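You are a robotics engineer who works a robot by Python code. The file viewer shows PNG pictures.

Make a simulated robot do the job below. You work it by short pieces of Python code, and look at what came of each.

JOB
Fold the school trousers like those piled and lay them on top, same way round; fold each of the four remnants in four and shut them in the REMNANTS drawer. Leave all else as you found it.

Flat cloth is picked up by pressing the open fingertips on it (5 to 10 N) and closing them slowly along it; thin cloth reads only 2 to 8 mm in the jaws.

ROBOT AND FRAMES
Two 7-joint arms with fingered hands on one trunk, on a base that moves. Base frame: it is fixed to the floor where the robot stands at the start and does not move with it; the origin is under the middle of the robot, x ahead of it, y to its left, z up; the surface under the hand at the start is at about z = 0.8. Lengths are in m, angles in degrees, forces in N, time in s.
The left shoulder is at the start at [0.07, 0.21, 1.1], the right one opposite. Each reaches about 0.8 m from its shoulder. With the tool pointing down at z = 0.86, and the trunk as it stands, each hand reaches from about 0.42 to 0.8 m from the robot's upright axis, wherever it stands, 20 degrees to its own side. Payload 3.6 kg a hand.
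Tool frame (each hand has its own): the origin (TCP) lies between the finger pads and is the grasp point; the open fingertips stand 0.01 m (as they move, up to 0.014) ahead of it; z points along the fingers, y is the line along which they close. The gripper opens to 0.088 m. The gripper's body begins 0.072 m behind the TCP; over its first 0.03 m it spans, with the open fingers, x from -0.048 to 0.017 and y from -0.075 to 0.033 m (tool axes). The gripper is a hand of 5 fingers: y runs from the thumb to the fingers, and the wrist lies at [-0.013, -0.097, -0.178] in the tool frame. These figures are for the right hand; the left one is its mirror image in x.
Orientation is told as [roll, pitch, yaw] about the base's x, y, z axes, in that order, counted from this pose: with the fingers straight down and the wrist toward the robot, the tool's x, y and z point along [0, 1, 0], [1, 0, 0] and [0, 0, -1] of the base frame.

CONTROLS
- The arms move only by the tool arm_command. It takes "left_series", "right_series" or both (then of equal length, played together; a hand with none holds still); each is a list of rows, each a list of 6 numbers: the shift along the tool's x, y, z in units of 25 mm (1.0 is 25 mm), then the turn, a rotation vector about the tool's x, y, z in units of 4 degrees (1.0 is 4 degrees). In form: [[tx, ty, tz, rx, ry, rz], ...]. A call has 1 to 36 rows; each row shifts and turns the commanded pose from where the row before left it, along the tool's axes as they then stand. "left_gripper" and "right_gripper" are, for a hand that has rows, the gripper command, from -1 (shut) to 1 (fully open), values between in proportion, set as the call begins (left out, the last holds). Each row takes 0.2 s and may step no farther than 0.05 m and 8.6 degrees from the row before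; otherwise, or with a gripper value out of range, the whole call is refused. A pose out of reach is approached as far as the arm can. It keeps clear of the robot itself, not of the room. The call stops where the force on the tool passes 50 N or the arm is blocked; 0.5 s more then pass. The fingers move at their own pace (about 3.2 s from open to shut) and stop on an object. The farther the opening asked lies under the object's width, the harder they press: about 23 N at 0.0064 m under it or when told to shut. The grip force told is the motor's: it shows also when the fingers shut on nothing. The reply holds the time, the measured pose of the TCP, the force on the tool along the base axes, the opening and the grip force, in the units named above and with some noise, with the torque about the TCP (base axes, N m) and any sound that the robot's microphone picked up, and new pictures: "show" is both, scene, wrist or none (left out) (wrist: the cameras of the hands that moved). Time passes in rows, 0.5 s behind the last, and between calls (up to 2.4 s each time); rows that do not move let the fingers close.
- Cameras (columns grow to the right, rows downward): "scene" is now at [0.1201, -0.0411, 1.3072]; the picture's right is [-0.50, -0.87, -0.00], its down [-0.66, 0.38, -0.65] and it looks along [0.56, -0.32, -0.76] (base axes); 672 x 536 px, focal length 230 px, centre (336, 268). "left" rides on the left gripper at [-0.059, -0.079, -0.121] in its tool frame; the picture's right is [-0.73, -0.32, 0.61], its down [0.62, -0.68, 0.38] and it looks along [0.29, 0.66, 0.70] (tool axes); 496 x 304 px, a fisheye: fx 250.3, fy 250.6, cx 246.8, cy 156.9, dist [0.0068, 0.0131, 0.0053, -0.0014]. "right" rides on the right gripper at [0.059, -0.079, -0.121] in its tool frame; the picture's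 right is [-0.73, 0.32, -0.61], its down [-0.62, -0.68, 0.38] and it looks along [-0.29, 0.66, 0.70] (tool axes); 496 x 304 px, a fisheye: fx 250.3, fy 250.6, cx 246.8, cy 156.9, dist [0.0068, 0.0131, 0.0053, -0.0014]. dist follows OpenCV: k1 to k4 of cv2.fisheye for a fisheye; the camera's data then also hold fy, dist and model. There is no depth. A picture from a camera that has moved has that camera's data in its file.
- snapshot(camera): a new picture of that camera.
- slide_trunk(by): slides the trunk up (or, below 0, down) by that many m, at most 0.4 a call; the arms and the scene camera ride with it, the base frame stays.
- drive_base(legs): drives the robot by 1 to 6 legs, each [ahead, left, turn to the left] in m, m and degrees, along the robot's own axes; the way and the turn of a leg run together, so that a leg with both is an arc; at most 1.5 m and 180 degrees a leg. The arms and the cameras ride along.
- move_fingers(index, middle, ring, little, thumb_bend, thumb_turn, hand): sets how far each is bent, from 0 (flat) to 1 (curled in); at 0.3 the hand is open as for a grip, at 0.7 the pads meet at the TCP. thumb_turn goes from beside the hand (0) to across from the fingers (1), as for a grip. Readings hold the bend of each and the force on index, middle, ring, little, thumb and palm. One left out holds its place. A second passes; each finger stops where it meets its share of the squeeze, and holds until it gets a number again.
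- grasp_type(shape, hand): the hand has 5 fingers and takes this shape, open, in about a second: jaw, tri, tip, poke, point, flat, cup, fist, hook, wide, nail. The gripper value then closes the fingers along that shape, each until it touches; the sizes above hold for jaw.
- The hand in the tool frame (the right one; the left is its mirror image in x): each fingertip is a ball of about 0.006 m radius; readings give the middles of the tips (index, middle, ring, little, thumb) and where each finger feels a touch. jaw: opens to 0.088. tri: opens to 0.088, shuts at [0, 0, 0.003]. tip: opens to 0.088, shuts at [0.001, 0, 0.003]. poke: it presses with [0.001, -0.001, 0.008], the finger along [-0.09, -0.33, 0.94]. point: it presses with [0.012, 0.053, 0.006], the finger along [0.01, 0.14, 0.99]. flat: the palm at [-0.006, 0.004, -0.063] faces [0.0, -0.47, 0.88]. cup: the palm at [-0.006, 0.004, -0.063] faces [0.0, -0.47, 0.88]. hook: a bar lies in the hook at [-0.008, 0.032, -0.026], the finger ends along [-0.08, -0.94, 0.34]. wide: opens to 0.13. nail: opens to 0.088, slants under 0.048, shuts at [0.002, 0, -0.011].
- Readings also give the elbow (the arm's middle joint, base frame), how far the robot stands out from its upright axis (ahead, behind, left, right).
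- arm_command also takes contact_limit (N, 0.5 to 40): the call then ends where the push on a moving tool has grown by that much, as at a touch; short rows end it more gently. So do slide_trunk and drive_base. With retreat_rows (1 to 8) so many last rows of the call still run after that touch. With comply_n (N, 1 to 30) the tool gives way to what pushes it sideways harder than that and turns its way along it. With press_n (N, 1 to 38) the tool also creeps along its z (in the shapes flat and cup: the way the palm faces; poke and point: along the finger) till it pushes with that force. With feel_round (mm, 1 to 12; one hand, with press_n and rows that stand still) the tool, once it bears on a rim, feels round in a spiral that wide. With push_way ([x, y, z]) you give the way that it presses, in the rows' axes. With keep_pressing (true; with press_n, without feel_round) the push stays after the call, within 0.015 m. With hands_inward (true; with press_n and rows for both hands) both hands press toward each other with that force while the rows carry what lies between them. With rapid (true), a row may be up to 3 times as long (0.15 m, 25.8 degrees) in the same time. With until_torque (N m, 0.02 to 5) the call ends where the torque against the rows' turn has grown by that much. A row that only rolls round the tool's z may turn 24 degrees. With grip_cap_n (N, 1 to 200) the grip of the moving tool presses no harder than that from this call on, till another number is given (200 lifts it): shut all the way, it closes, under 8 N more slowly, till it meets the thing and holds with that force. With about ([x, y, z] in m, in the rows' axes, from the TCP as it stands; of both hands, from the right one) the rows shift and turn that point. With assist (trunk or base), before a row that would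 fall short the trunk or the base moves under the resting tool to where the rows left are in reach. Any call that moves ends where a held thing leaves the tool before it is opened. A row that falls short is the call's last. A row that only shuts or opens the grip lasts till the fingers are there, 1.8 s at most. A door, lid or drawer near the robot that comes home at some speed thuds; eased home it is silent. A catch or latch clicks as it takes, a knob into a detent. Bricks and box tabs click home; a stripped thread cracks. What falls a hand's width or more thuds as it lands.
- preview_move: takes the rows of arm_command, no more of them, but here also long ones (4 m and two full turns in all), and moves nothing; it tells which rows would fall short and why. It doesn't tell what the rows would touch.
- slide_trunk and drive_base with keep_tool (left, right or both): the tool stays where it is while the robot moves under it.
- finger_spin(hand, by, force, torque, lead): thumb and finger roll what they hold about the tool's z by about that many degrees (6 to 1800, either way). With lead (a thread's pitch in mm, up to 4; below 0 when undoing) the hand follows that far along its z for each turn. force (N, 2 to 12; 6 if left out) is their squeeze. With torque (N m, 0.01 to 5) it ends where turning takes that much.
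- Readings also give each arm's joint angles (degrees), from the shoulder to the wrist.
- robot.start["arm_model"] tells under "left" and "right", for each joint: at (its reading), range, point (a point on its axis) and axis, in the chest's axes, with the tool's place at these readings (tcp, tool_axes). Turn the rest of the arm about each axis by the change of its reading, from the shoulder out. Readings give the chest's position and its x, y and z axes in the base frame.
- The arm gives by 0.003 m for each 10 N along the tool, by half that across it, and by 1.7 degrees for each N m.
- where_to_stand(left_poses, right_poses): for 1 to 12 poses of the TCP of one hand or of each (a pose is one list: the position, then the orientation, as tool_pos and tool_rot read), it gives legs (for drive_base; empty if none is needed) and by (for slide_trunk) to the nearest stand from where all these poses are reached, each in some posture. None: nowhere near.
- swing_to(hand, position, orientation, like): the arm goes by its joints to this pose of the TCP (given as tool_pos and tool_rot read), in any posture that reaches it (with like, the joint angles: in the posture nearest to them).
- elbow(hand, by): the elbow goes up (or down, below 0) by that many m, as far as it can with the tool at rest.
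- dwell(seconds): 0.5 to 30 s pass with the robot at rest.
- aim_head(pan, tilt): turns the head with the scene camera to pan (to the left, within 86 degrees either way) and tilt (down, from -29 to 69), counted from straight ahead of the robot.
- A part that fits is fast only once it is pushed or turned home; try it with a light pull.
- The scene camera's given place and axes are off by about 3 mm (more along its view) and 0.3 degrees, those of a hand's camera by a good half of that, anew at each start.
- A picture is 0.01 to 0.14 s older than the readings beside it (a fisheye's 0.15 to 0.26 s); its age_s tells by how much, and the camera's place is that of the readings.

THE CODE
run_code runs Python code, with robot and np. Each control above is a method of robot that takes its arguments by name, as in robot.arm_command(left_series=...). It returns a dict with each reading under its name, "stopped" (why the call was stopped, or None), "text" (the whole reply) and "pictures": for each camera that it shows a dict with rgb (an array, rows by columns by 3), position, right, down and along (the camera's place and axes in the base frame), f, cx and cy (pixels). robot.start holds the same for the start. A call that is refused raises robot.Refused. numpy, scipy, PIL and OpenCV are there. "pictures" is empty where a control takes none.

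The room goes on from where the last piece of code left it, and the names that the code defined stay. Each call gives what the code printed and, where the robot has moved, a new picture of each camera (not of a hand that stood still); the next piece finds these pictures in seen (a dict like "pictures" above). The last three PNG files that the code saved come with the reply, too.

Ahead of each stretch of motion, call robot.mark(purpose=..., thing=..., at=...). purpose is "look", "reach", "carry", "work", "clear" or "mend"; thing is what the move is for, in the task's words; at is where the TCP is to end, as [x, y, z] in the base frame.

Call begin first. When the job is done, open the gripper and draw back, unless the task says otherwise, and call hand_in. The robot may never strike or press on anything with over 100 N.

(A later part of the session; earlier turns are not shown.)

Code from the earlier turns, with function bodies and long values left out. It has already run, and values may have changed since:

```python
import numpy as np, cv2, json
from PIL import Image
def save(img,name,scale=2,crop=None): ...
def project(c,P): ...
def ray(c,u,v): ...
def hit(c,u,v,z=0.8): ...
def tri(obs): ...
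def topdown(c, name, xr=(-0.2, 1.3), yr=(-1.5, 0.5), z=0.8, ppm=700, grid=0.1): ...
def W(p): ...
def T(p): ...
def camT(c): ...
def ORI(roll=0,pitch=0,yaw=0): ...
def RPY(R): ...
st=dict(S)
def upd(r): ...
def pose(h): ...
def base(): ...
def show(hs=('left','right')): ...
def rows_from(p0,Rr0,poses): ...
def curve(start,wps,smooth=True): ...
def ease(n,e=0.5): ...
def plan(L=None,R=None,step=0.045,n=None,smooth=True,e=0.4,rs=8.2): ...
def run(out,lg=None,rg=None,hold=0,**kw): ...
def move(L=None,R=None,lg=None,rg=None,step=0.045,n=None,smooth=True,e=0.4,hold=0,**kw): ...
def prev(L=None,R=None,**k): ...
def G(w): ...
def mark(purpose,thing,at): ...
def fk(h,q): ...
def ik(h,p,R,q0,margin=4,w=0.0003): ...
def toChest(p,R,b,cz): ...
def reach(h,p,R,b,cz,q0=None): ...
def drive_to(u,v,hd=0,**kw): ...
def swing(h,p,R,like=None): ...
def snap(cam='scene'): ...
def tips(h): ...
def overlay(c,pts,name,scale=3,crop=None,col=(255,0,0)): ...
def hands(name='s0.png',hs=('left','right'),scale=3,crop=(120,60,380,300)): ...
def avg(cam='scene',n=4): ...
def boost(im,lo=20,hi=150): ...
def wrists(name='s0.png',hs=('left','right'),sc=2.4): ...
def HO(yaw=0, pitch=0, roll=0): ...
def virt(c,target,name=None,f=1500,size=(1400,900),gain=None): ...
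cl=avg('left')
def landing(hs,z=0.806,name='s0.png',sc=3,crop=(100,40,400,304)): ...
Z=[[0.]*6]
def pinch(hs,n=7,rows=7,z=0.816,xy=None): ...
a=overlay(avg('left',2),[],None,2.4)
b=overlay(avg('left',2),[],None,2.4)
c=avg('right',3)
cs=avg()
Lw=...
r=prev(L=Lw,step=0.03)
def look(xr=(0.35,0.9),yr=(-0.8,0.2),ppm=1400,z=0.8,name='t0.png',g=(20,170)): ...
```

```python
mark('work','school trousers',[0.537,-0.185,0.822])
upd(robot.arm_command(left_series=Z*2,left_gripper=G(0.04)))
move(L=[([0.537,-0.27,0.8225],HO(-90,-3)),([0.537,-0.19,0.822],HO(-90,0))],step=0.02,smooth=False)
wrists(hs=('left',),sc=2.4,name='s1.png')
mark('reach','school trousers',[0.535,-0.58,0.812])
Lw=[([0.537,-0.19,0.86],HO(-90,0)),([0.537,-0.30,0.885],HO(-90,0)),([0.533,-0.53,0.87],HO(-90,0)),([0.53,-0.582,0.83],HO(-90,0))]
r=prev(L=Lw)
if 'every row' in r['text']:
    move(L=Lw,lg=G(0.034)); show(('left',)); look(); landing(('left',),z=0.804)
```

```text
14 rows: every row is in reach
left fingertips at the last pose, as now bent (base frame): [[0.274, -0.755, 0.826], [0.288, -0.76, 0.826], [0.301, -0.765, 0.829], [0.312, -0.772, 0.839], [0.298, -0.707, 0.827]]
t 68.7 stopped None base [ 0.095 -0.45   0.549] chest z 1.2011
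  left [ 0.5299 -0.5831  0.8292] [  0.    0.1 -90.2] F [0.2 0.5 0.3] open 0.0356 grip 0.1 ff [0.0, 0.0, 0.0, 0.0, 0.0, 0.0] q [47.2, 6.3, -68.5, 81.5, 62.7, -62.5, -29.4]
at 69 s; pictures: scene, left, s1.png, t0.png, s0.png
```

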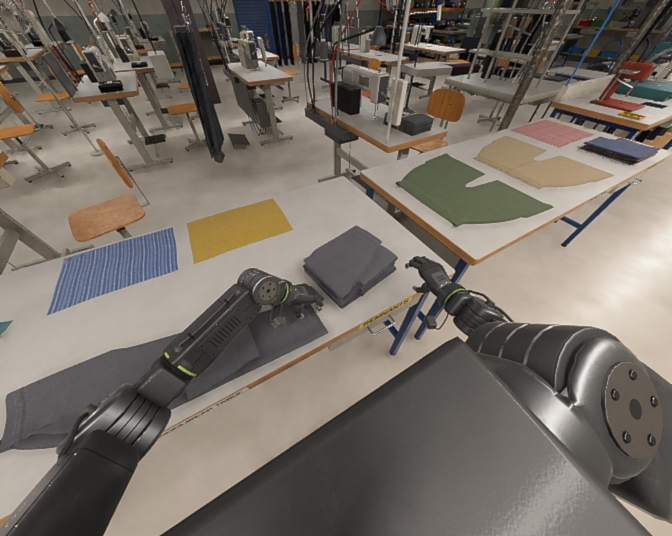

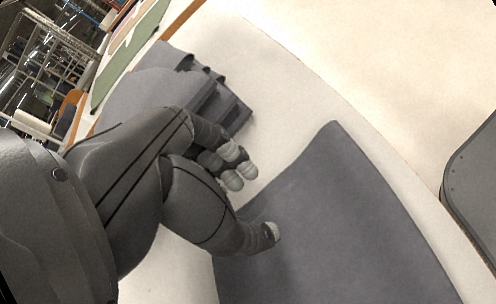

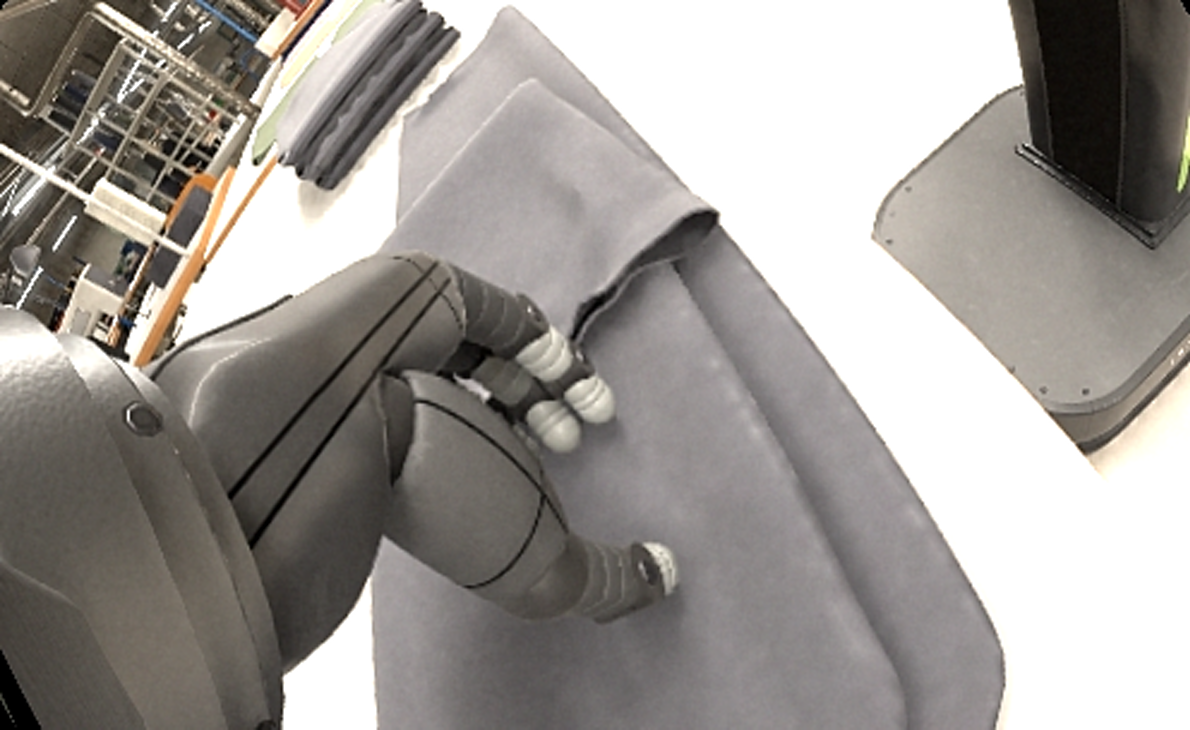

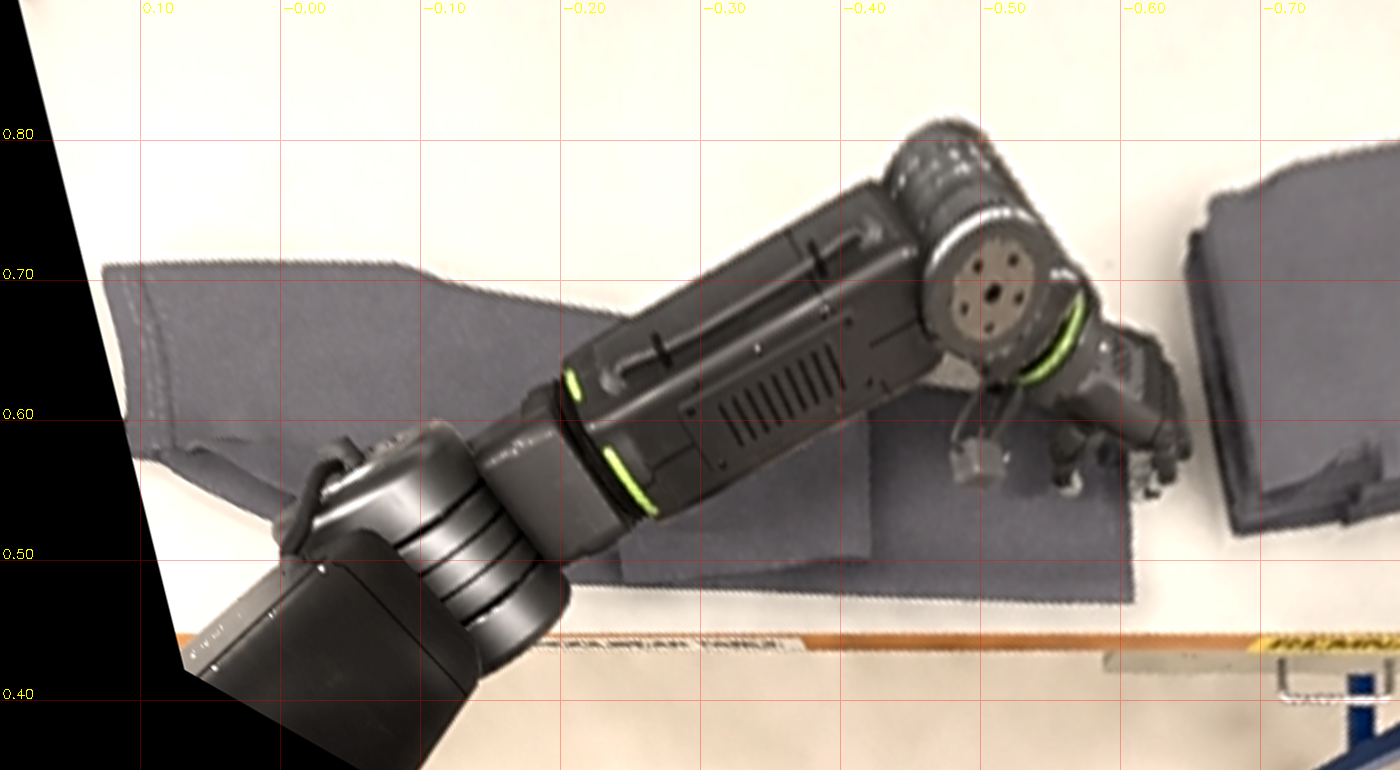

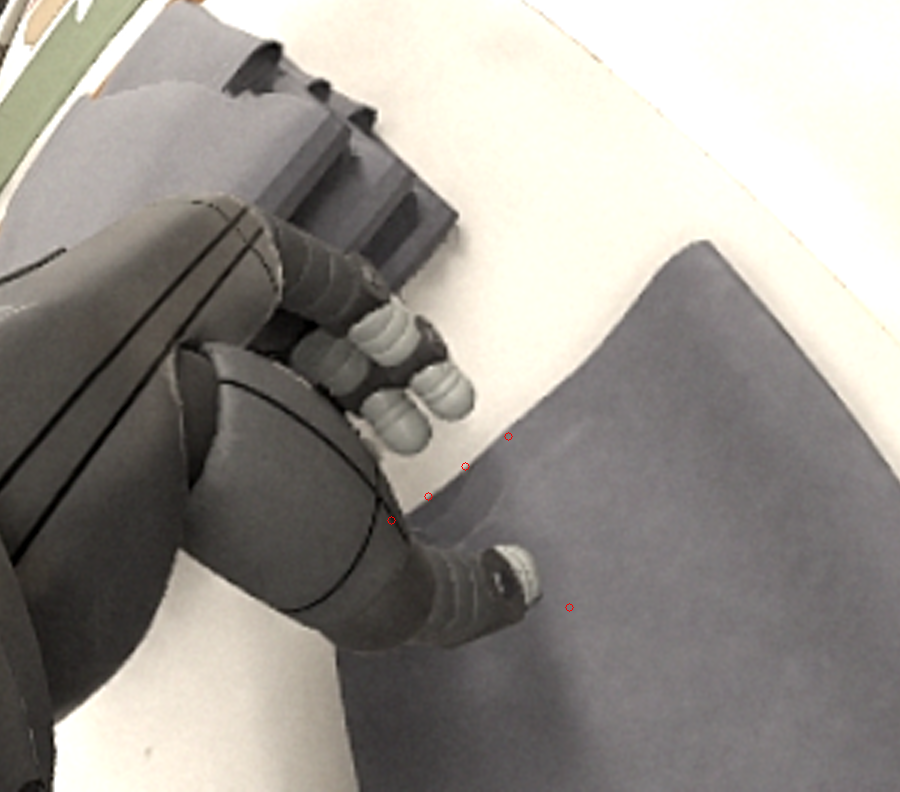

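```python
pinch(('left',),xy={'left':[0.53,-0.585]}); print(st['left_finger forces'])
mark('work','school trousers',[0.533,-0.298,0.834])
Lw=[([0.53,-0.575,0.85],HO(-90,-3)),([0.531,-0.53,0.90],HO(-90,-10)),([0.532,-0.45,0.925],HO(-90,-15)),([0.533,-0.37,0.905],HO(-90,-20)),([0.533,-0.315,0.862],HO(-90,-20)),([0.533,-0.298,0.835],HO(-90,-15))]
r=prev(L=Lw,step=0.03)
if 'every row' in r['text']:
    move(L=Lw,step=0.03); show(('left',)); look(); wrists(hs=('left',),sc=2.8)
```

```text
pressed [(array([ 0.5304, -0.585 ,  0.8109]), [0.0, 0.6, 3.4])]
shut [(array([ 0.5306, -0.5845,  0.8108]), [1.3, 2.6, 7.1], 0.0, 22.8)]
[0.1, 0.1, 0.0, 0.0, 0.0, 0.0]
16 rows: every row is in reach
left fingertips at the last pose, as now bent (base frame): [[0.386, -0.466, 0.829], [0.399, -0.469, 0.829], [0.413, -0.475, 0.831], [0.426, -0.478, 0.842], [0.395, -0.457, 0.827]]
t 77.4 stopped None base [ 0.095 -0.45   0.549] chest z 1.2011
  left [ 0.5325 -0.2971  0.8324] [ -0.1 -15.1 -89.9] F [ 0.   0.5 -0.6] open 0.0 grip 22.9 ff [0.1, 0.0, 0.0, 0.0, 0.0, 0.0] q [26.8, 46.6, -41.6, 94.5, 100.5, -64.6, -72.0]
at 77 s; pictures: scene, left, t0.png, s0.png
```

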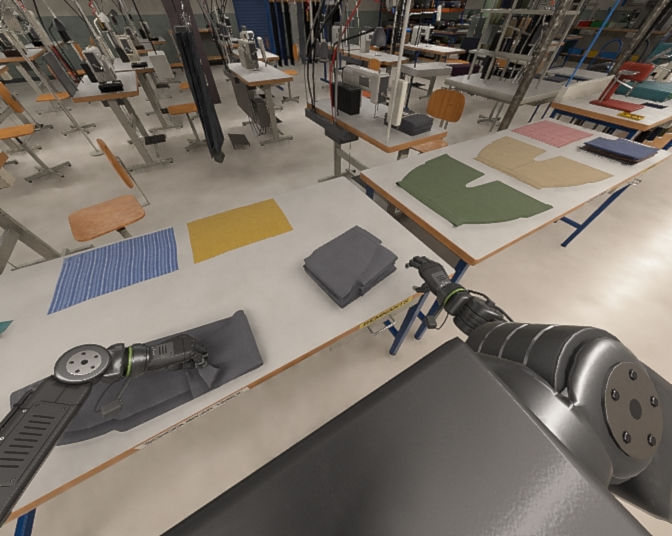

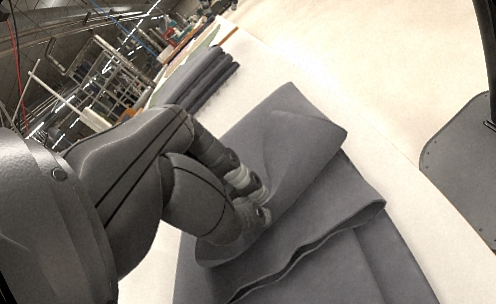

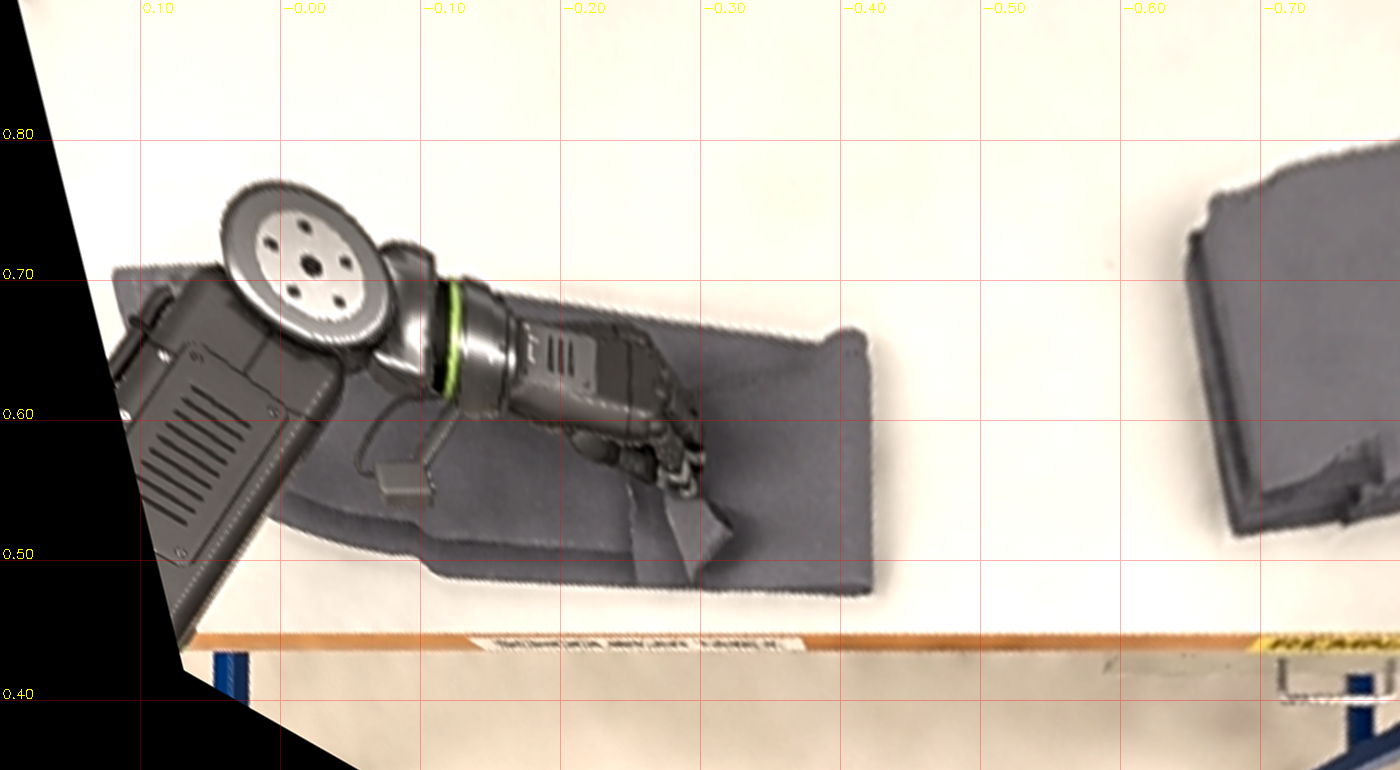

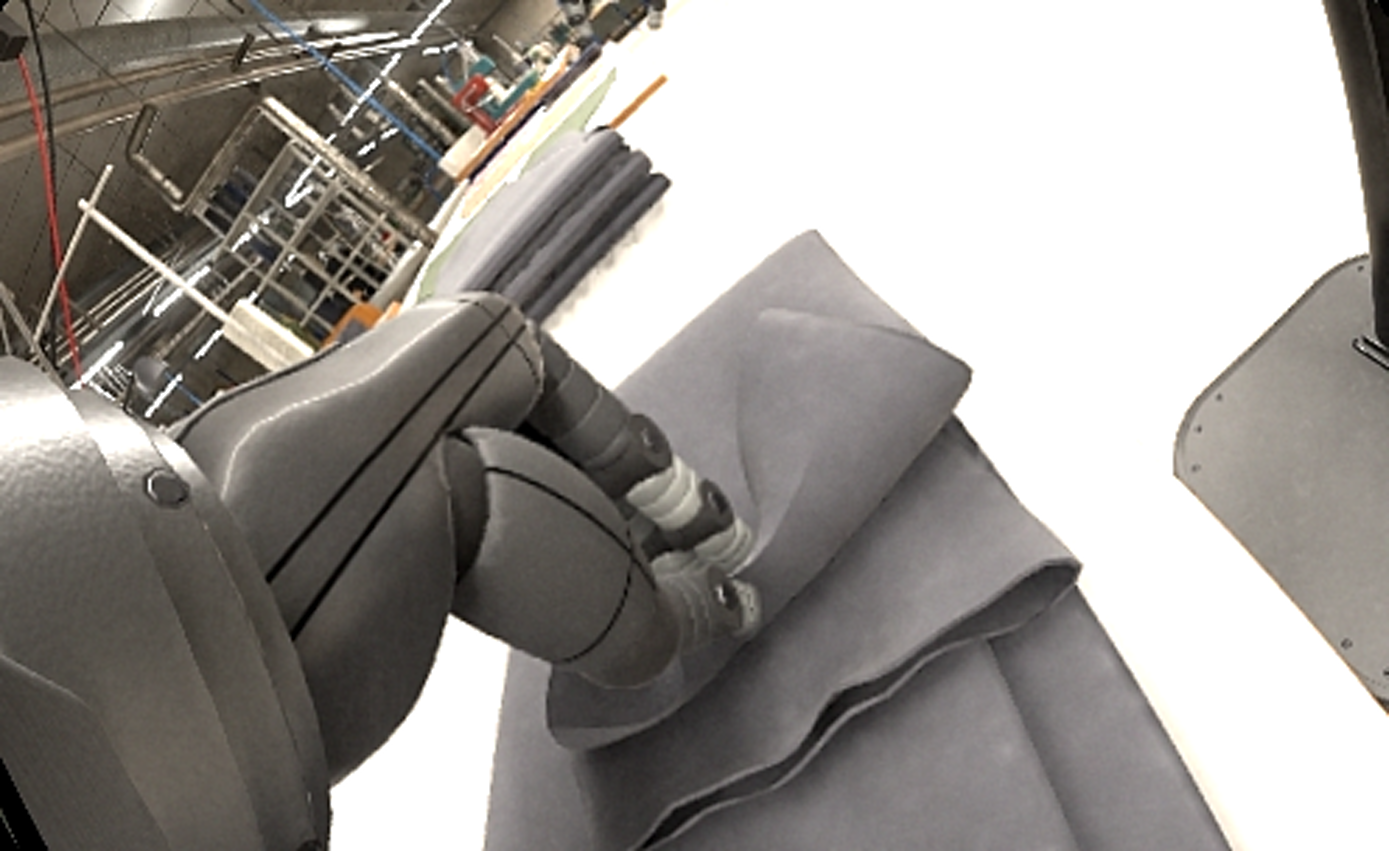

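```python
mark('work','school trousers',[0.515,-0.19,0.826])
upd(robot.arm_command(left_series=Z*5,left_gripper=G(0.055)))
wrists(hs=('left',),sc=2.4,name='s1.png')
move(L=[([0.522,-0.29,0.827],HO(-90,-3)),([0.513,-0.26,0.826],HO(-90,0)),([0.513,-0.20,0.826],HO(-90,0)),([0.515,-0.175,0.86],HO(-90,0))],step=0.02,smooth=False)
show(('left',)); look(); wrists(hs=('left',),sc=2.4)
```

```text
t 82.6 stopped None base [ 0.095 -0.45   0.549] chest z 1.2006
  left [ 0.5141 -0.1746  0.8598] [  0.   -0.1 -89.9] F [ 0.3 -0.1 -0.2] open 0.0576 grip 0.0 ff [0.1, 0.0, 0.0, 0.0, 0.0, 0.1] q [28.4, 63.4, -41.0, 100.0, 100.3, -70.3, -71.3]
at 83 s; pictures: scene, left, s1.png, t0.png, s0.png
```

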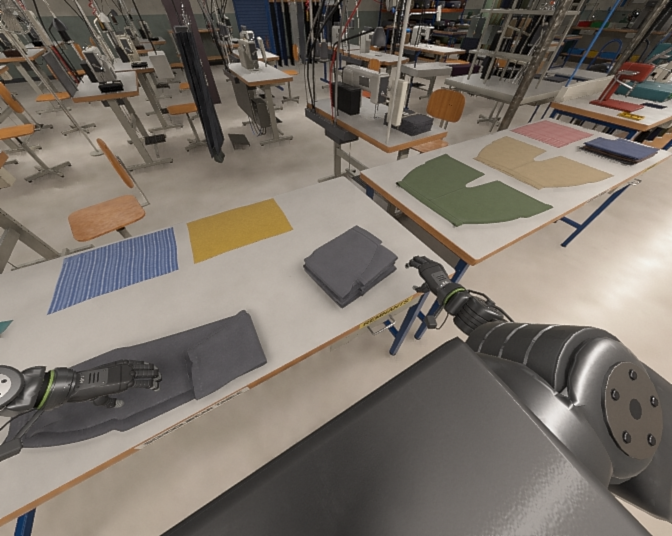

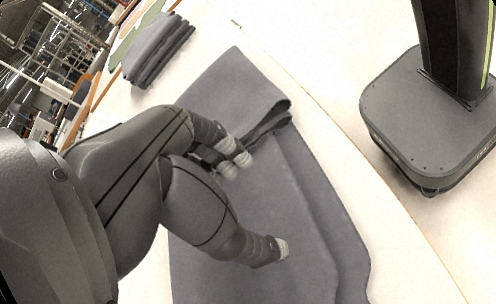

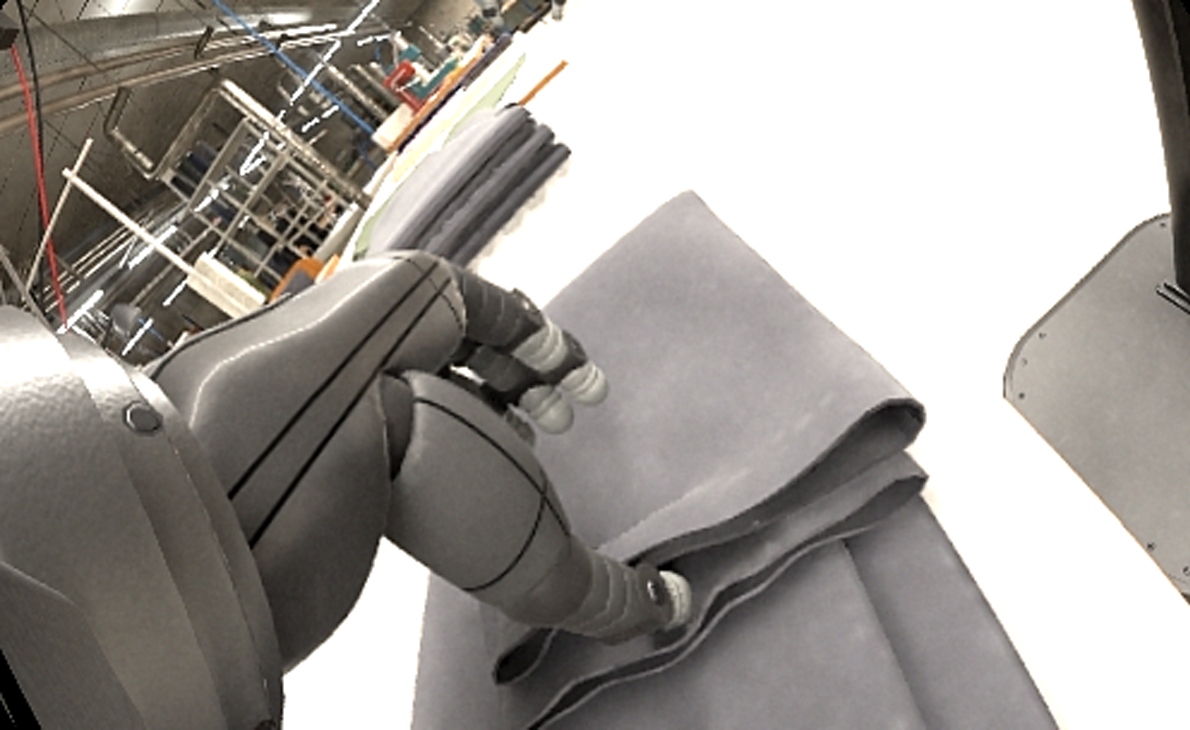

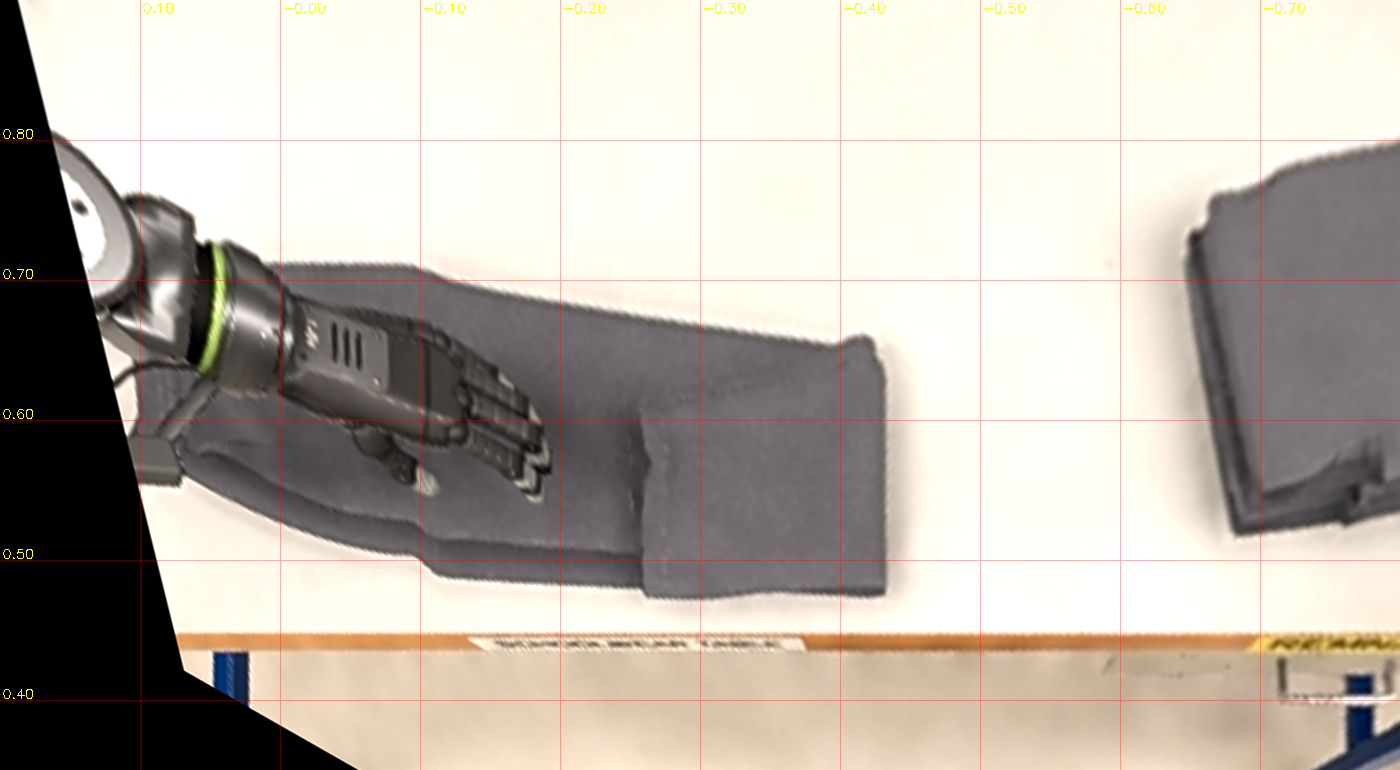

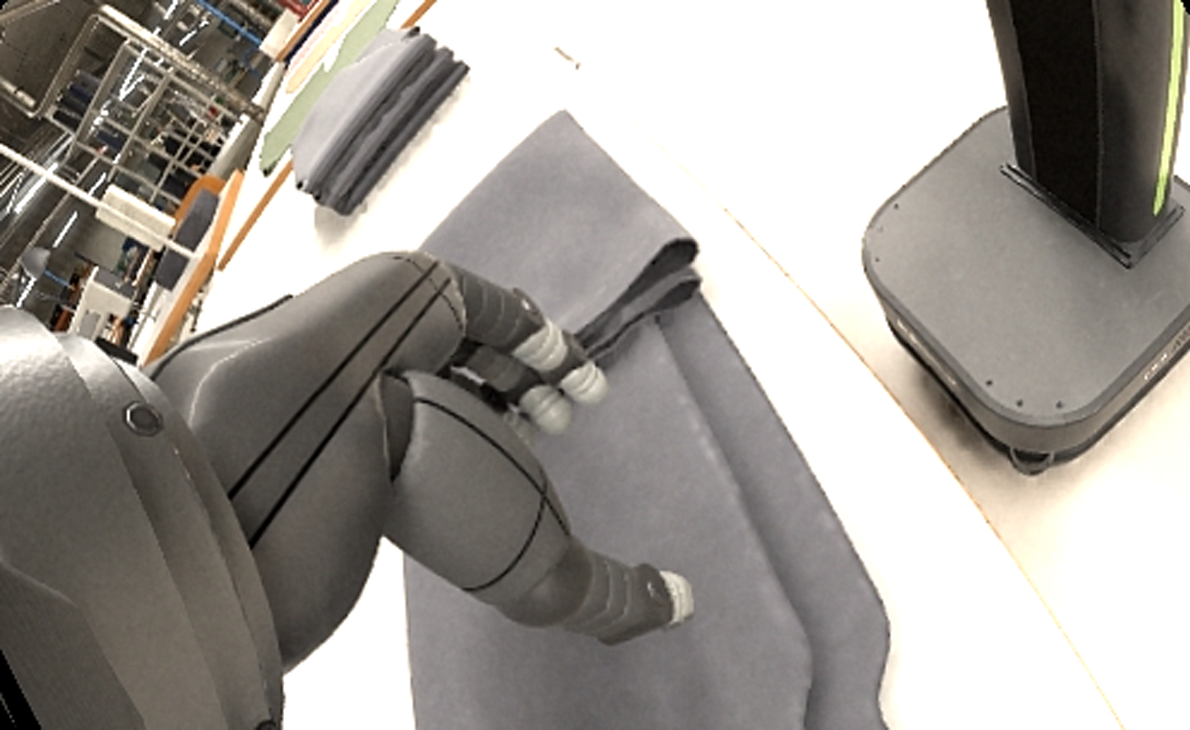

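```python
mark('reach','school trousers',[0.645,0.09,0.812])
drive_to(0.13,-0.06,0)
Lw=[([0.52,0.25,0.89],HO(-75,-10)),([0.50,0.27,0.90],HO(-50,-25))]
Rw=[([0.56,-0.38,0.93],HO(25,-20)),([0.64,-0.10,0.91],HO(80,-5)),([0.645,0.06,0.87],HO(90,0))]
r=prev(L=Lw,R=Rw)
if 'every row' in r['text']:
    move(L=Lw,R=Rw,rg=G(0.05)); upd(robot.aim_head(pan=0,tilt=55)); show(); look(yr=(-0.6,0.4)); wrists()
```

```text
19 rows: every row is in reach
left fingertips at the last pose, as now bent (base frame): [[0.57, 0.043, 0.91], [0.583, 0.048, 0.911], [0.596, 0.054, 0.914], [0.607, 0.061, 0.924], [0.554, 0.104, 0.882]]
right fingertips at the last pose, as now bent (base frame): [[0.632, -0.142, 0.866], [0.645, -0.147, 0.866], [0.658, -0.151, 0.869], [0.671, -0.154, 0.88], [0.614, -0.202, 0.867]]
t 92.2 stopped None base [ 0.133 -0.058 -0.551] chest z 1.2004
  left [0.5005 0.2717 0.8989] [ -0.2 -25.2 -50.1] F [-0.2  0.2 -0.9] open 0.0576 grip 0.2 ff [0.1, 0.1, 0.1, 0.1, 0.1, 0.0] q [89.1, 101.8, -125.6, 115.1, 164.8, -27.4, -108.1]
  right [0.6454 0.0624 0.8695] [ 0.   0.1 89.8] F [-0.2  0.   0.4] open 0.0506 grip 0.0 ff [0.1, 0.0, 0.0, 0.1, 0.0, 0.0] q [57.8, 2.5, -66.4, 65.6, 74.6, -64.3, -40.0]
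at 92 s; pictures: scene, right, left, t0.png, s0.png
```

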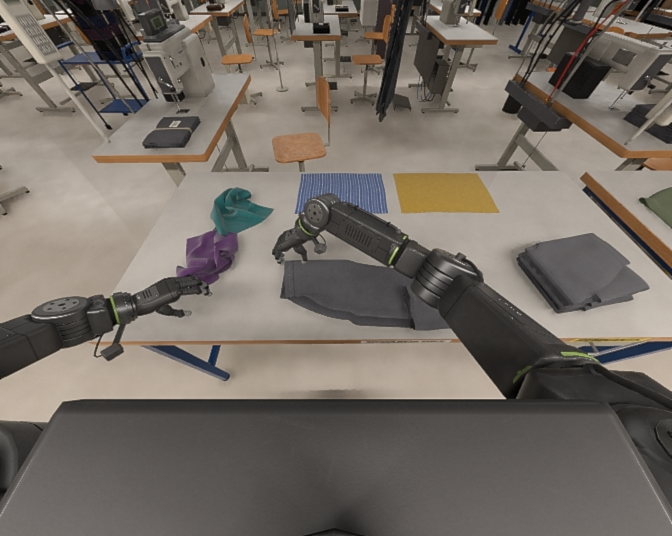

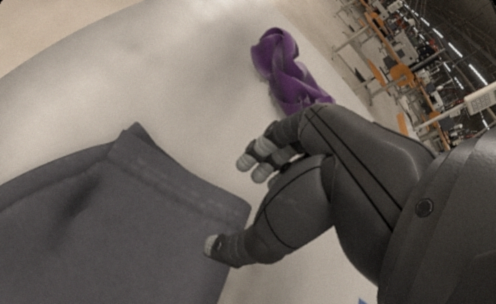

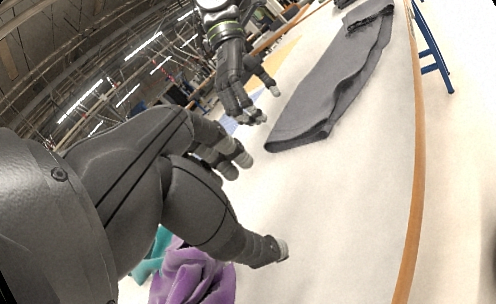

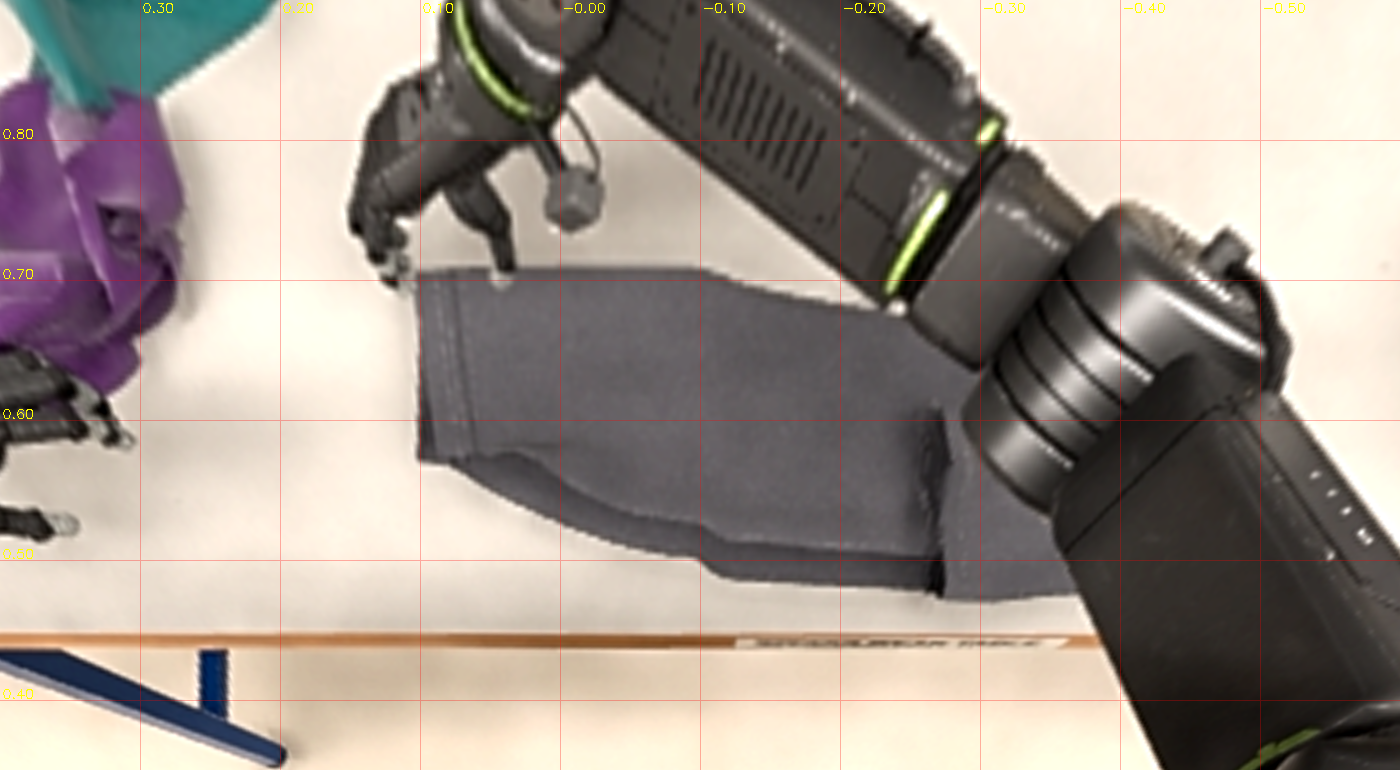

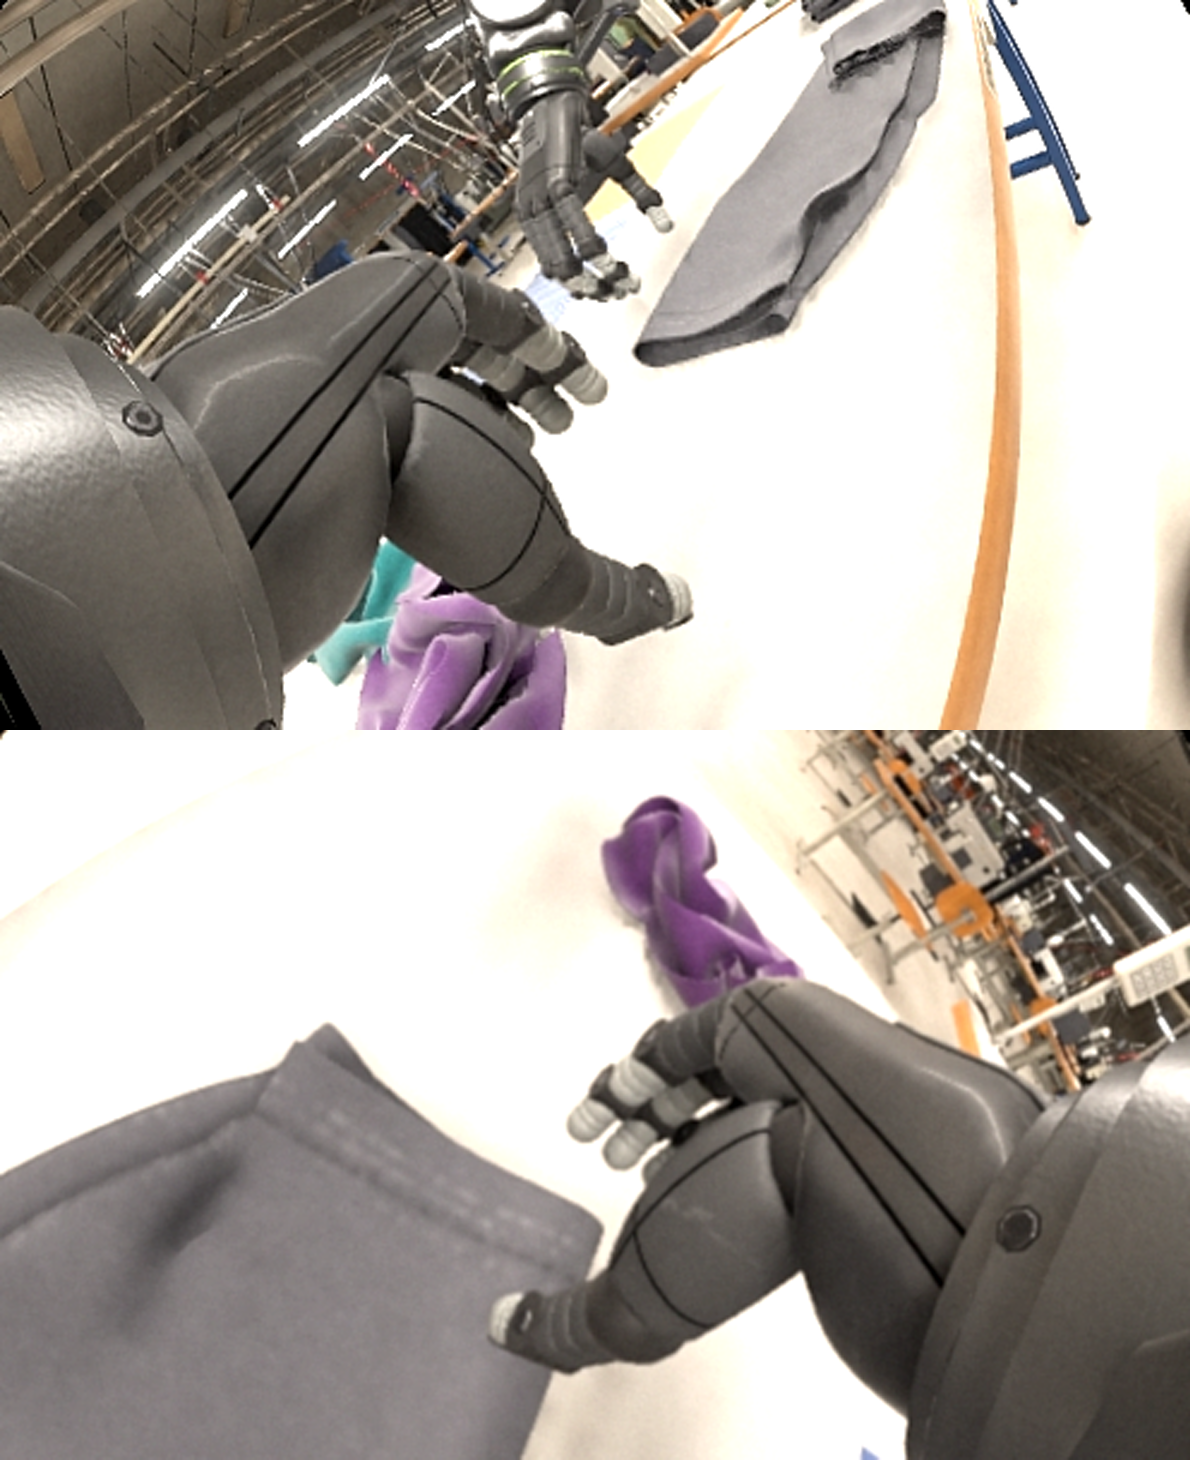

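```python
cl=avg('left'); cr=avg('right')
for z in (0.803,0.81):
    print(z,[np.round(hit(cr,u/2.4,(v-730)/2.4,z),3) for u,v in ((328,1023),(380,1083),(470,1150),(600,1222))])
print([np.round(hit(cl,u/2.4,v/2.4,0.802),3) for u,v in ((648,365),(720,352),(785,330))])
print(tri([(cl,783/2.4,285/2.4),(cr,300/2.4,(1042-730)/2.4)]))
vc=virt(cl,[0.64,0.1,0.81],'s0.png',f=1500,size=(1200,700),gain=(20,200))
```

```text
0.803 [array([0.558, 0.107, 0.803]), array([0.586, 0.101, 0.803]), array([0.628, 0.103, 0.803]), array([0.69 , 0.114, 0.803])]
0.81 [array([0.559, 0.102, 0.81 ]), array([0.587, 0.097, 0.81 ]), array([0.627, 0.099, 0.81 ]), array([0.686, 0.109, 0.81 ])]
[array([0.694, 0.09 , 0.802]), array([0.619, 0.099, 0.802]), array([0.569, 0.097, 0.802])]
(array([0.55919796, 0.0827368 , 0.82208405]), [array([ 0.8, -0.4]), array([1.6, 0.2])])
at 92 s; pictures: s0.png
```

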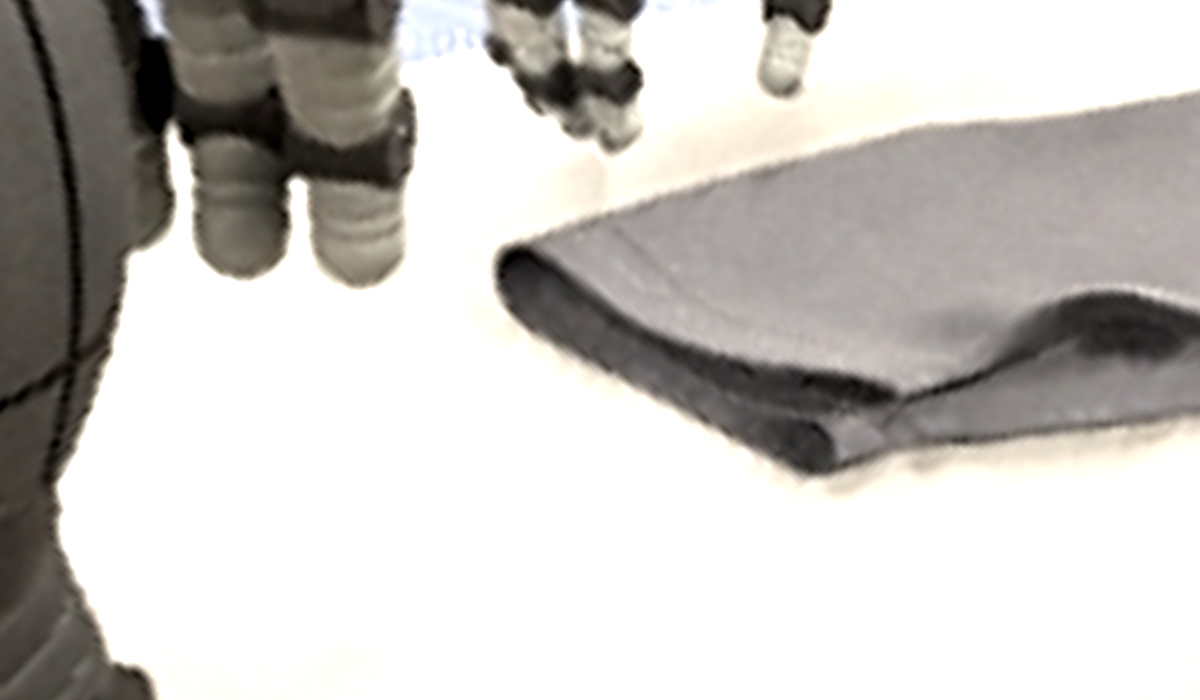

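```python
move(R=[([0.622,0.076,0.835],HO(90,3))],step=0.03)
pinch(('right',),n=8,rows=9,z=0.8165); print(st['right_finger forces'])
a=virt(avg('left'),[0.63,0.08,0.83],None,f=1300,size=(1000,550),gain=(20,200))['rgb']
mark('work','school trousers',[0.622,-0.39,0.84])
move(R=[([0.622,0.07,0.85],HO(90,0)),([0.622,0.055,0.885],HO(90,-5))],step=0.025); show(('right',))
b=virt(avg('left'),[0.63,0.06,0.85],None,f=1300,size=(1000,650),gain=(20,200))['rgb']
Image.fromarray(np.vstack([a,b])).save('s0.png')
```

```text
pressed [(array([0.6225, 0.0752, 0.8116]), [-0.6, -0.9, 7.8])]
shut [(array([0.6224, 0.074 , 0.8116]), [-2.0, -3.0, 8.3], 0.0, 23.2)]
[0.0, 0.0, 0.0, 0.1, 0.0, 0.1]
t 101.7 stopped None base [ 0.133 -0.058 -0.551] chest z 1.2004
  right [0.6213 0.0549 0.8814] [-0.3 -5.1 89.7] F [-1.1 -0.6 -0.8] open 0.0 grip 23.0 ff [0.1, 0.1, 0.0, 0.0, 0.1, 0.0] q [53.5, 8.4, -64.0, 77.8, 73.6, -62.8, -36.6]
at 102 s; pictures: scene, right, s0.png
```

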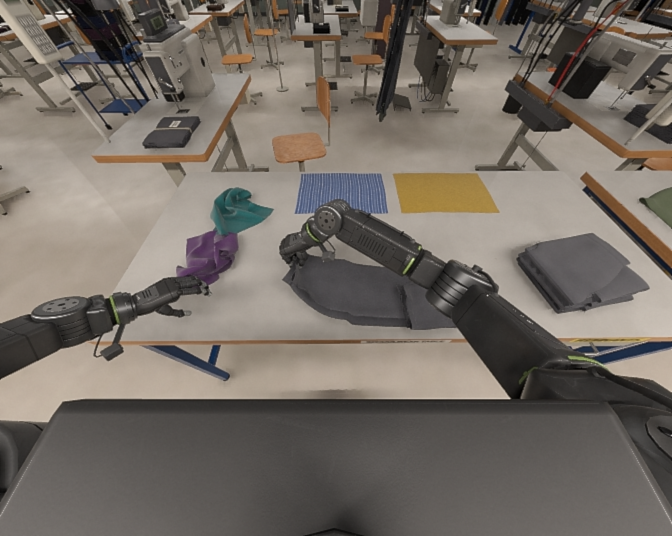

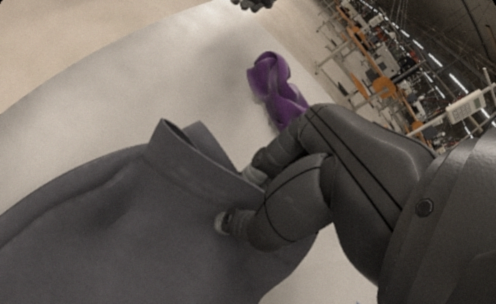

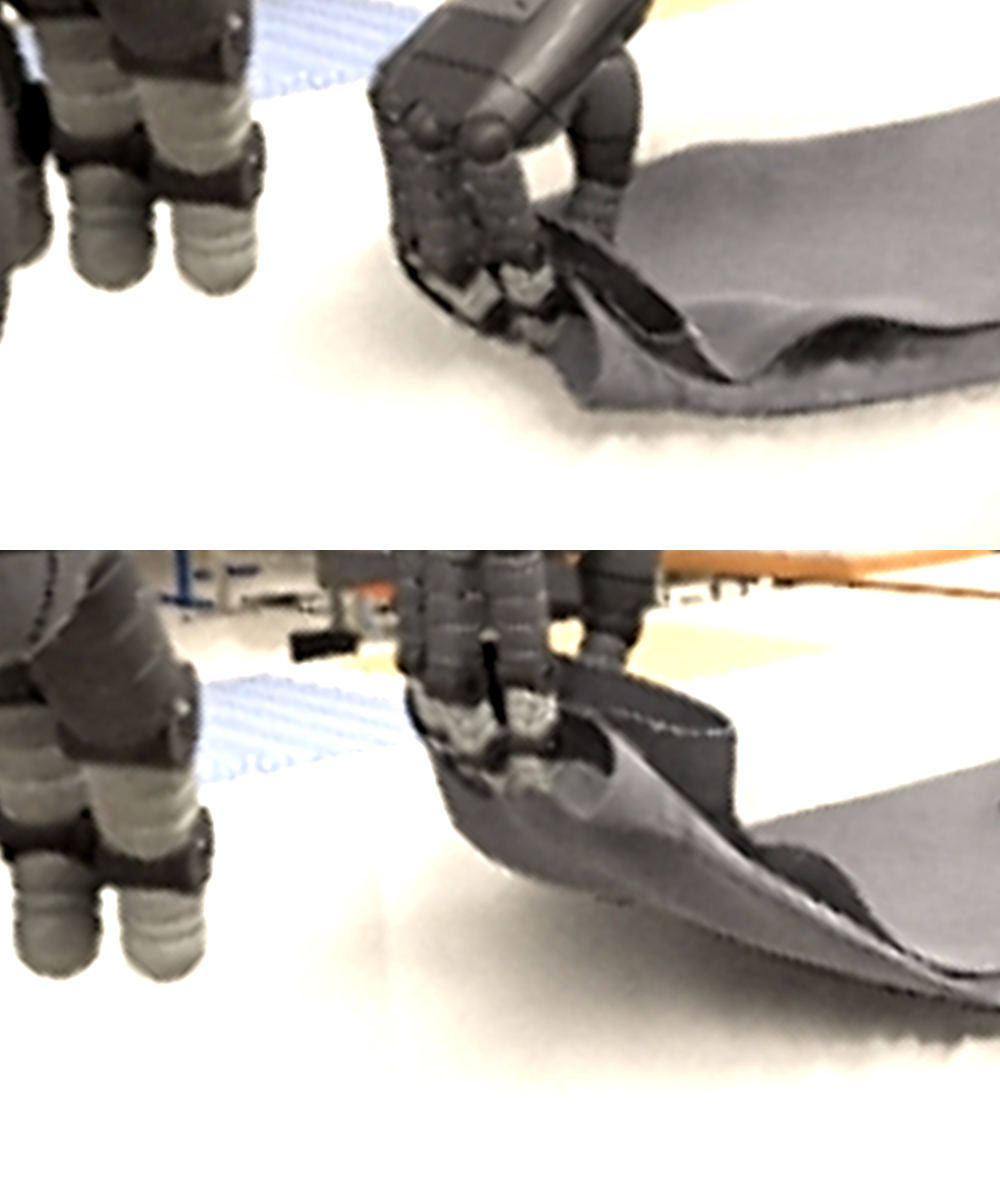

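```python
mark('work','school trousers',[0.622,-0.40,0.845])
Rw=[([0.622,0.0,0.945],HO(90,-10)),([0.622,-0.085,0.985],HO(90,-15))]
r=prev(R=Rw,step=0.035)
if 'every row' in r['text']:
    move(R=Rw,step=0.035,e=0.2)
    b=base(); drive_to(b[0],b[1]-0.19,b[2]); show(); look(yr=(-0.7,0.2)); wrists()
```

```text
6 rows: every row is in reach
right fingertips at the last pose, as now bent (base frame): [[0.547, -0.298, 0.982], [0.56, -0.304, 0.98], [0.573, -0.31, 0.983], [0.585, -0.316, 0.994], [0.546, -0.314, 0.978]]
t 105.5 stopped None base [ 0.134 -0.246 -0.651] chest z 1.2008
  left [0.501  0.0853 0.8979] [ -0.3 -25.4 -50.1] F [-0.  -0.2 -0.2] open 0.0576 grip 0.1 ff [0.1, 0.1, 0.0, 0.0, 0.0, 0.0] q [89.6, 101.8, -126.1, 114.8, 164.7, -27.6, -108.1]
  right [ 0.6228 -0.2708  0.9851] [  0.2 -14.9  89.8] F [-0.8  0.8  0.1] open 0.0 grip 23.3 ff [0.0, 0.0, 0.0, 0.0, 0.1, 0.1] q [54.3, 33.0, -52.2, 96.8, 95.5, -67.6, -42.6]
at 106 s; pictures: scene, right, left, t0.png, s0.png
```

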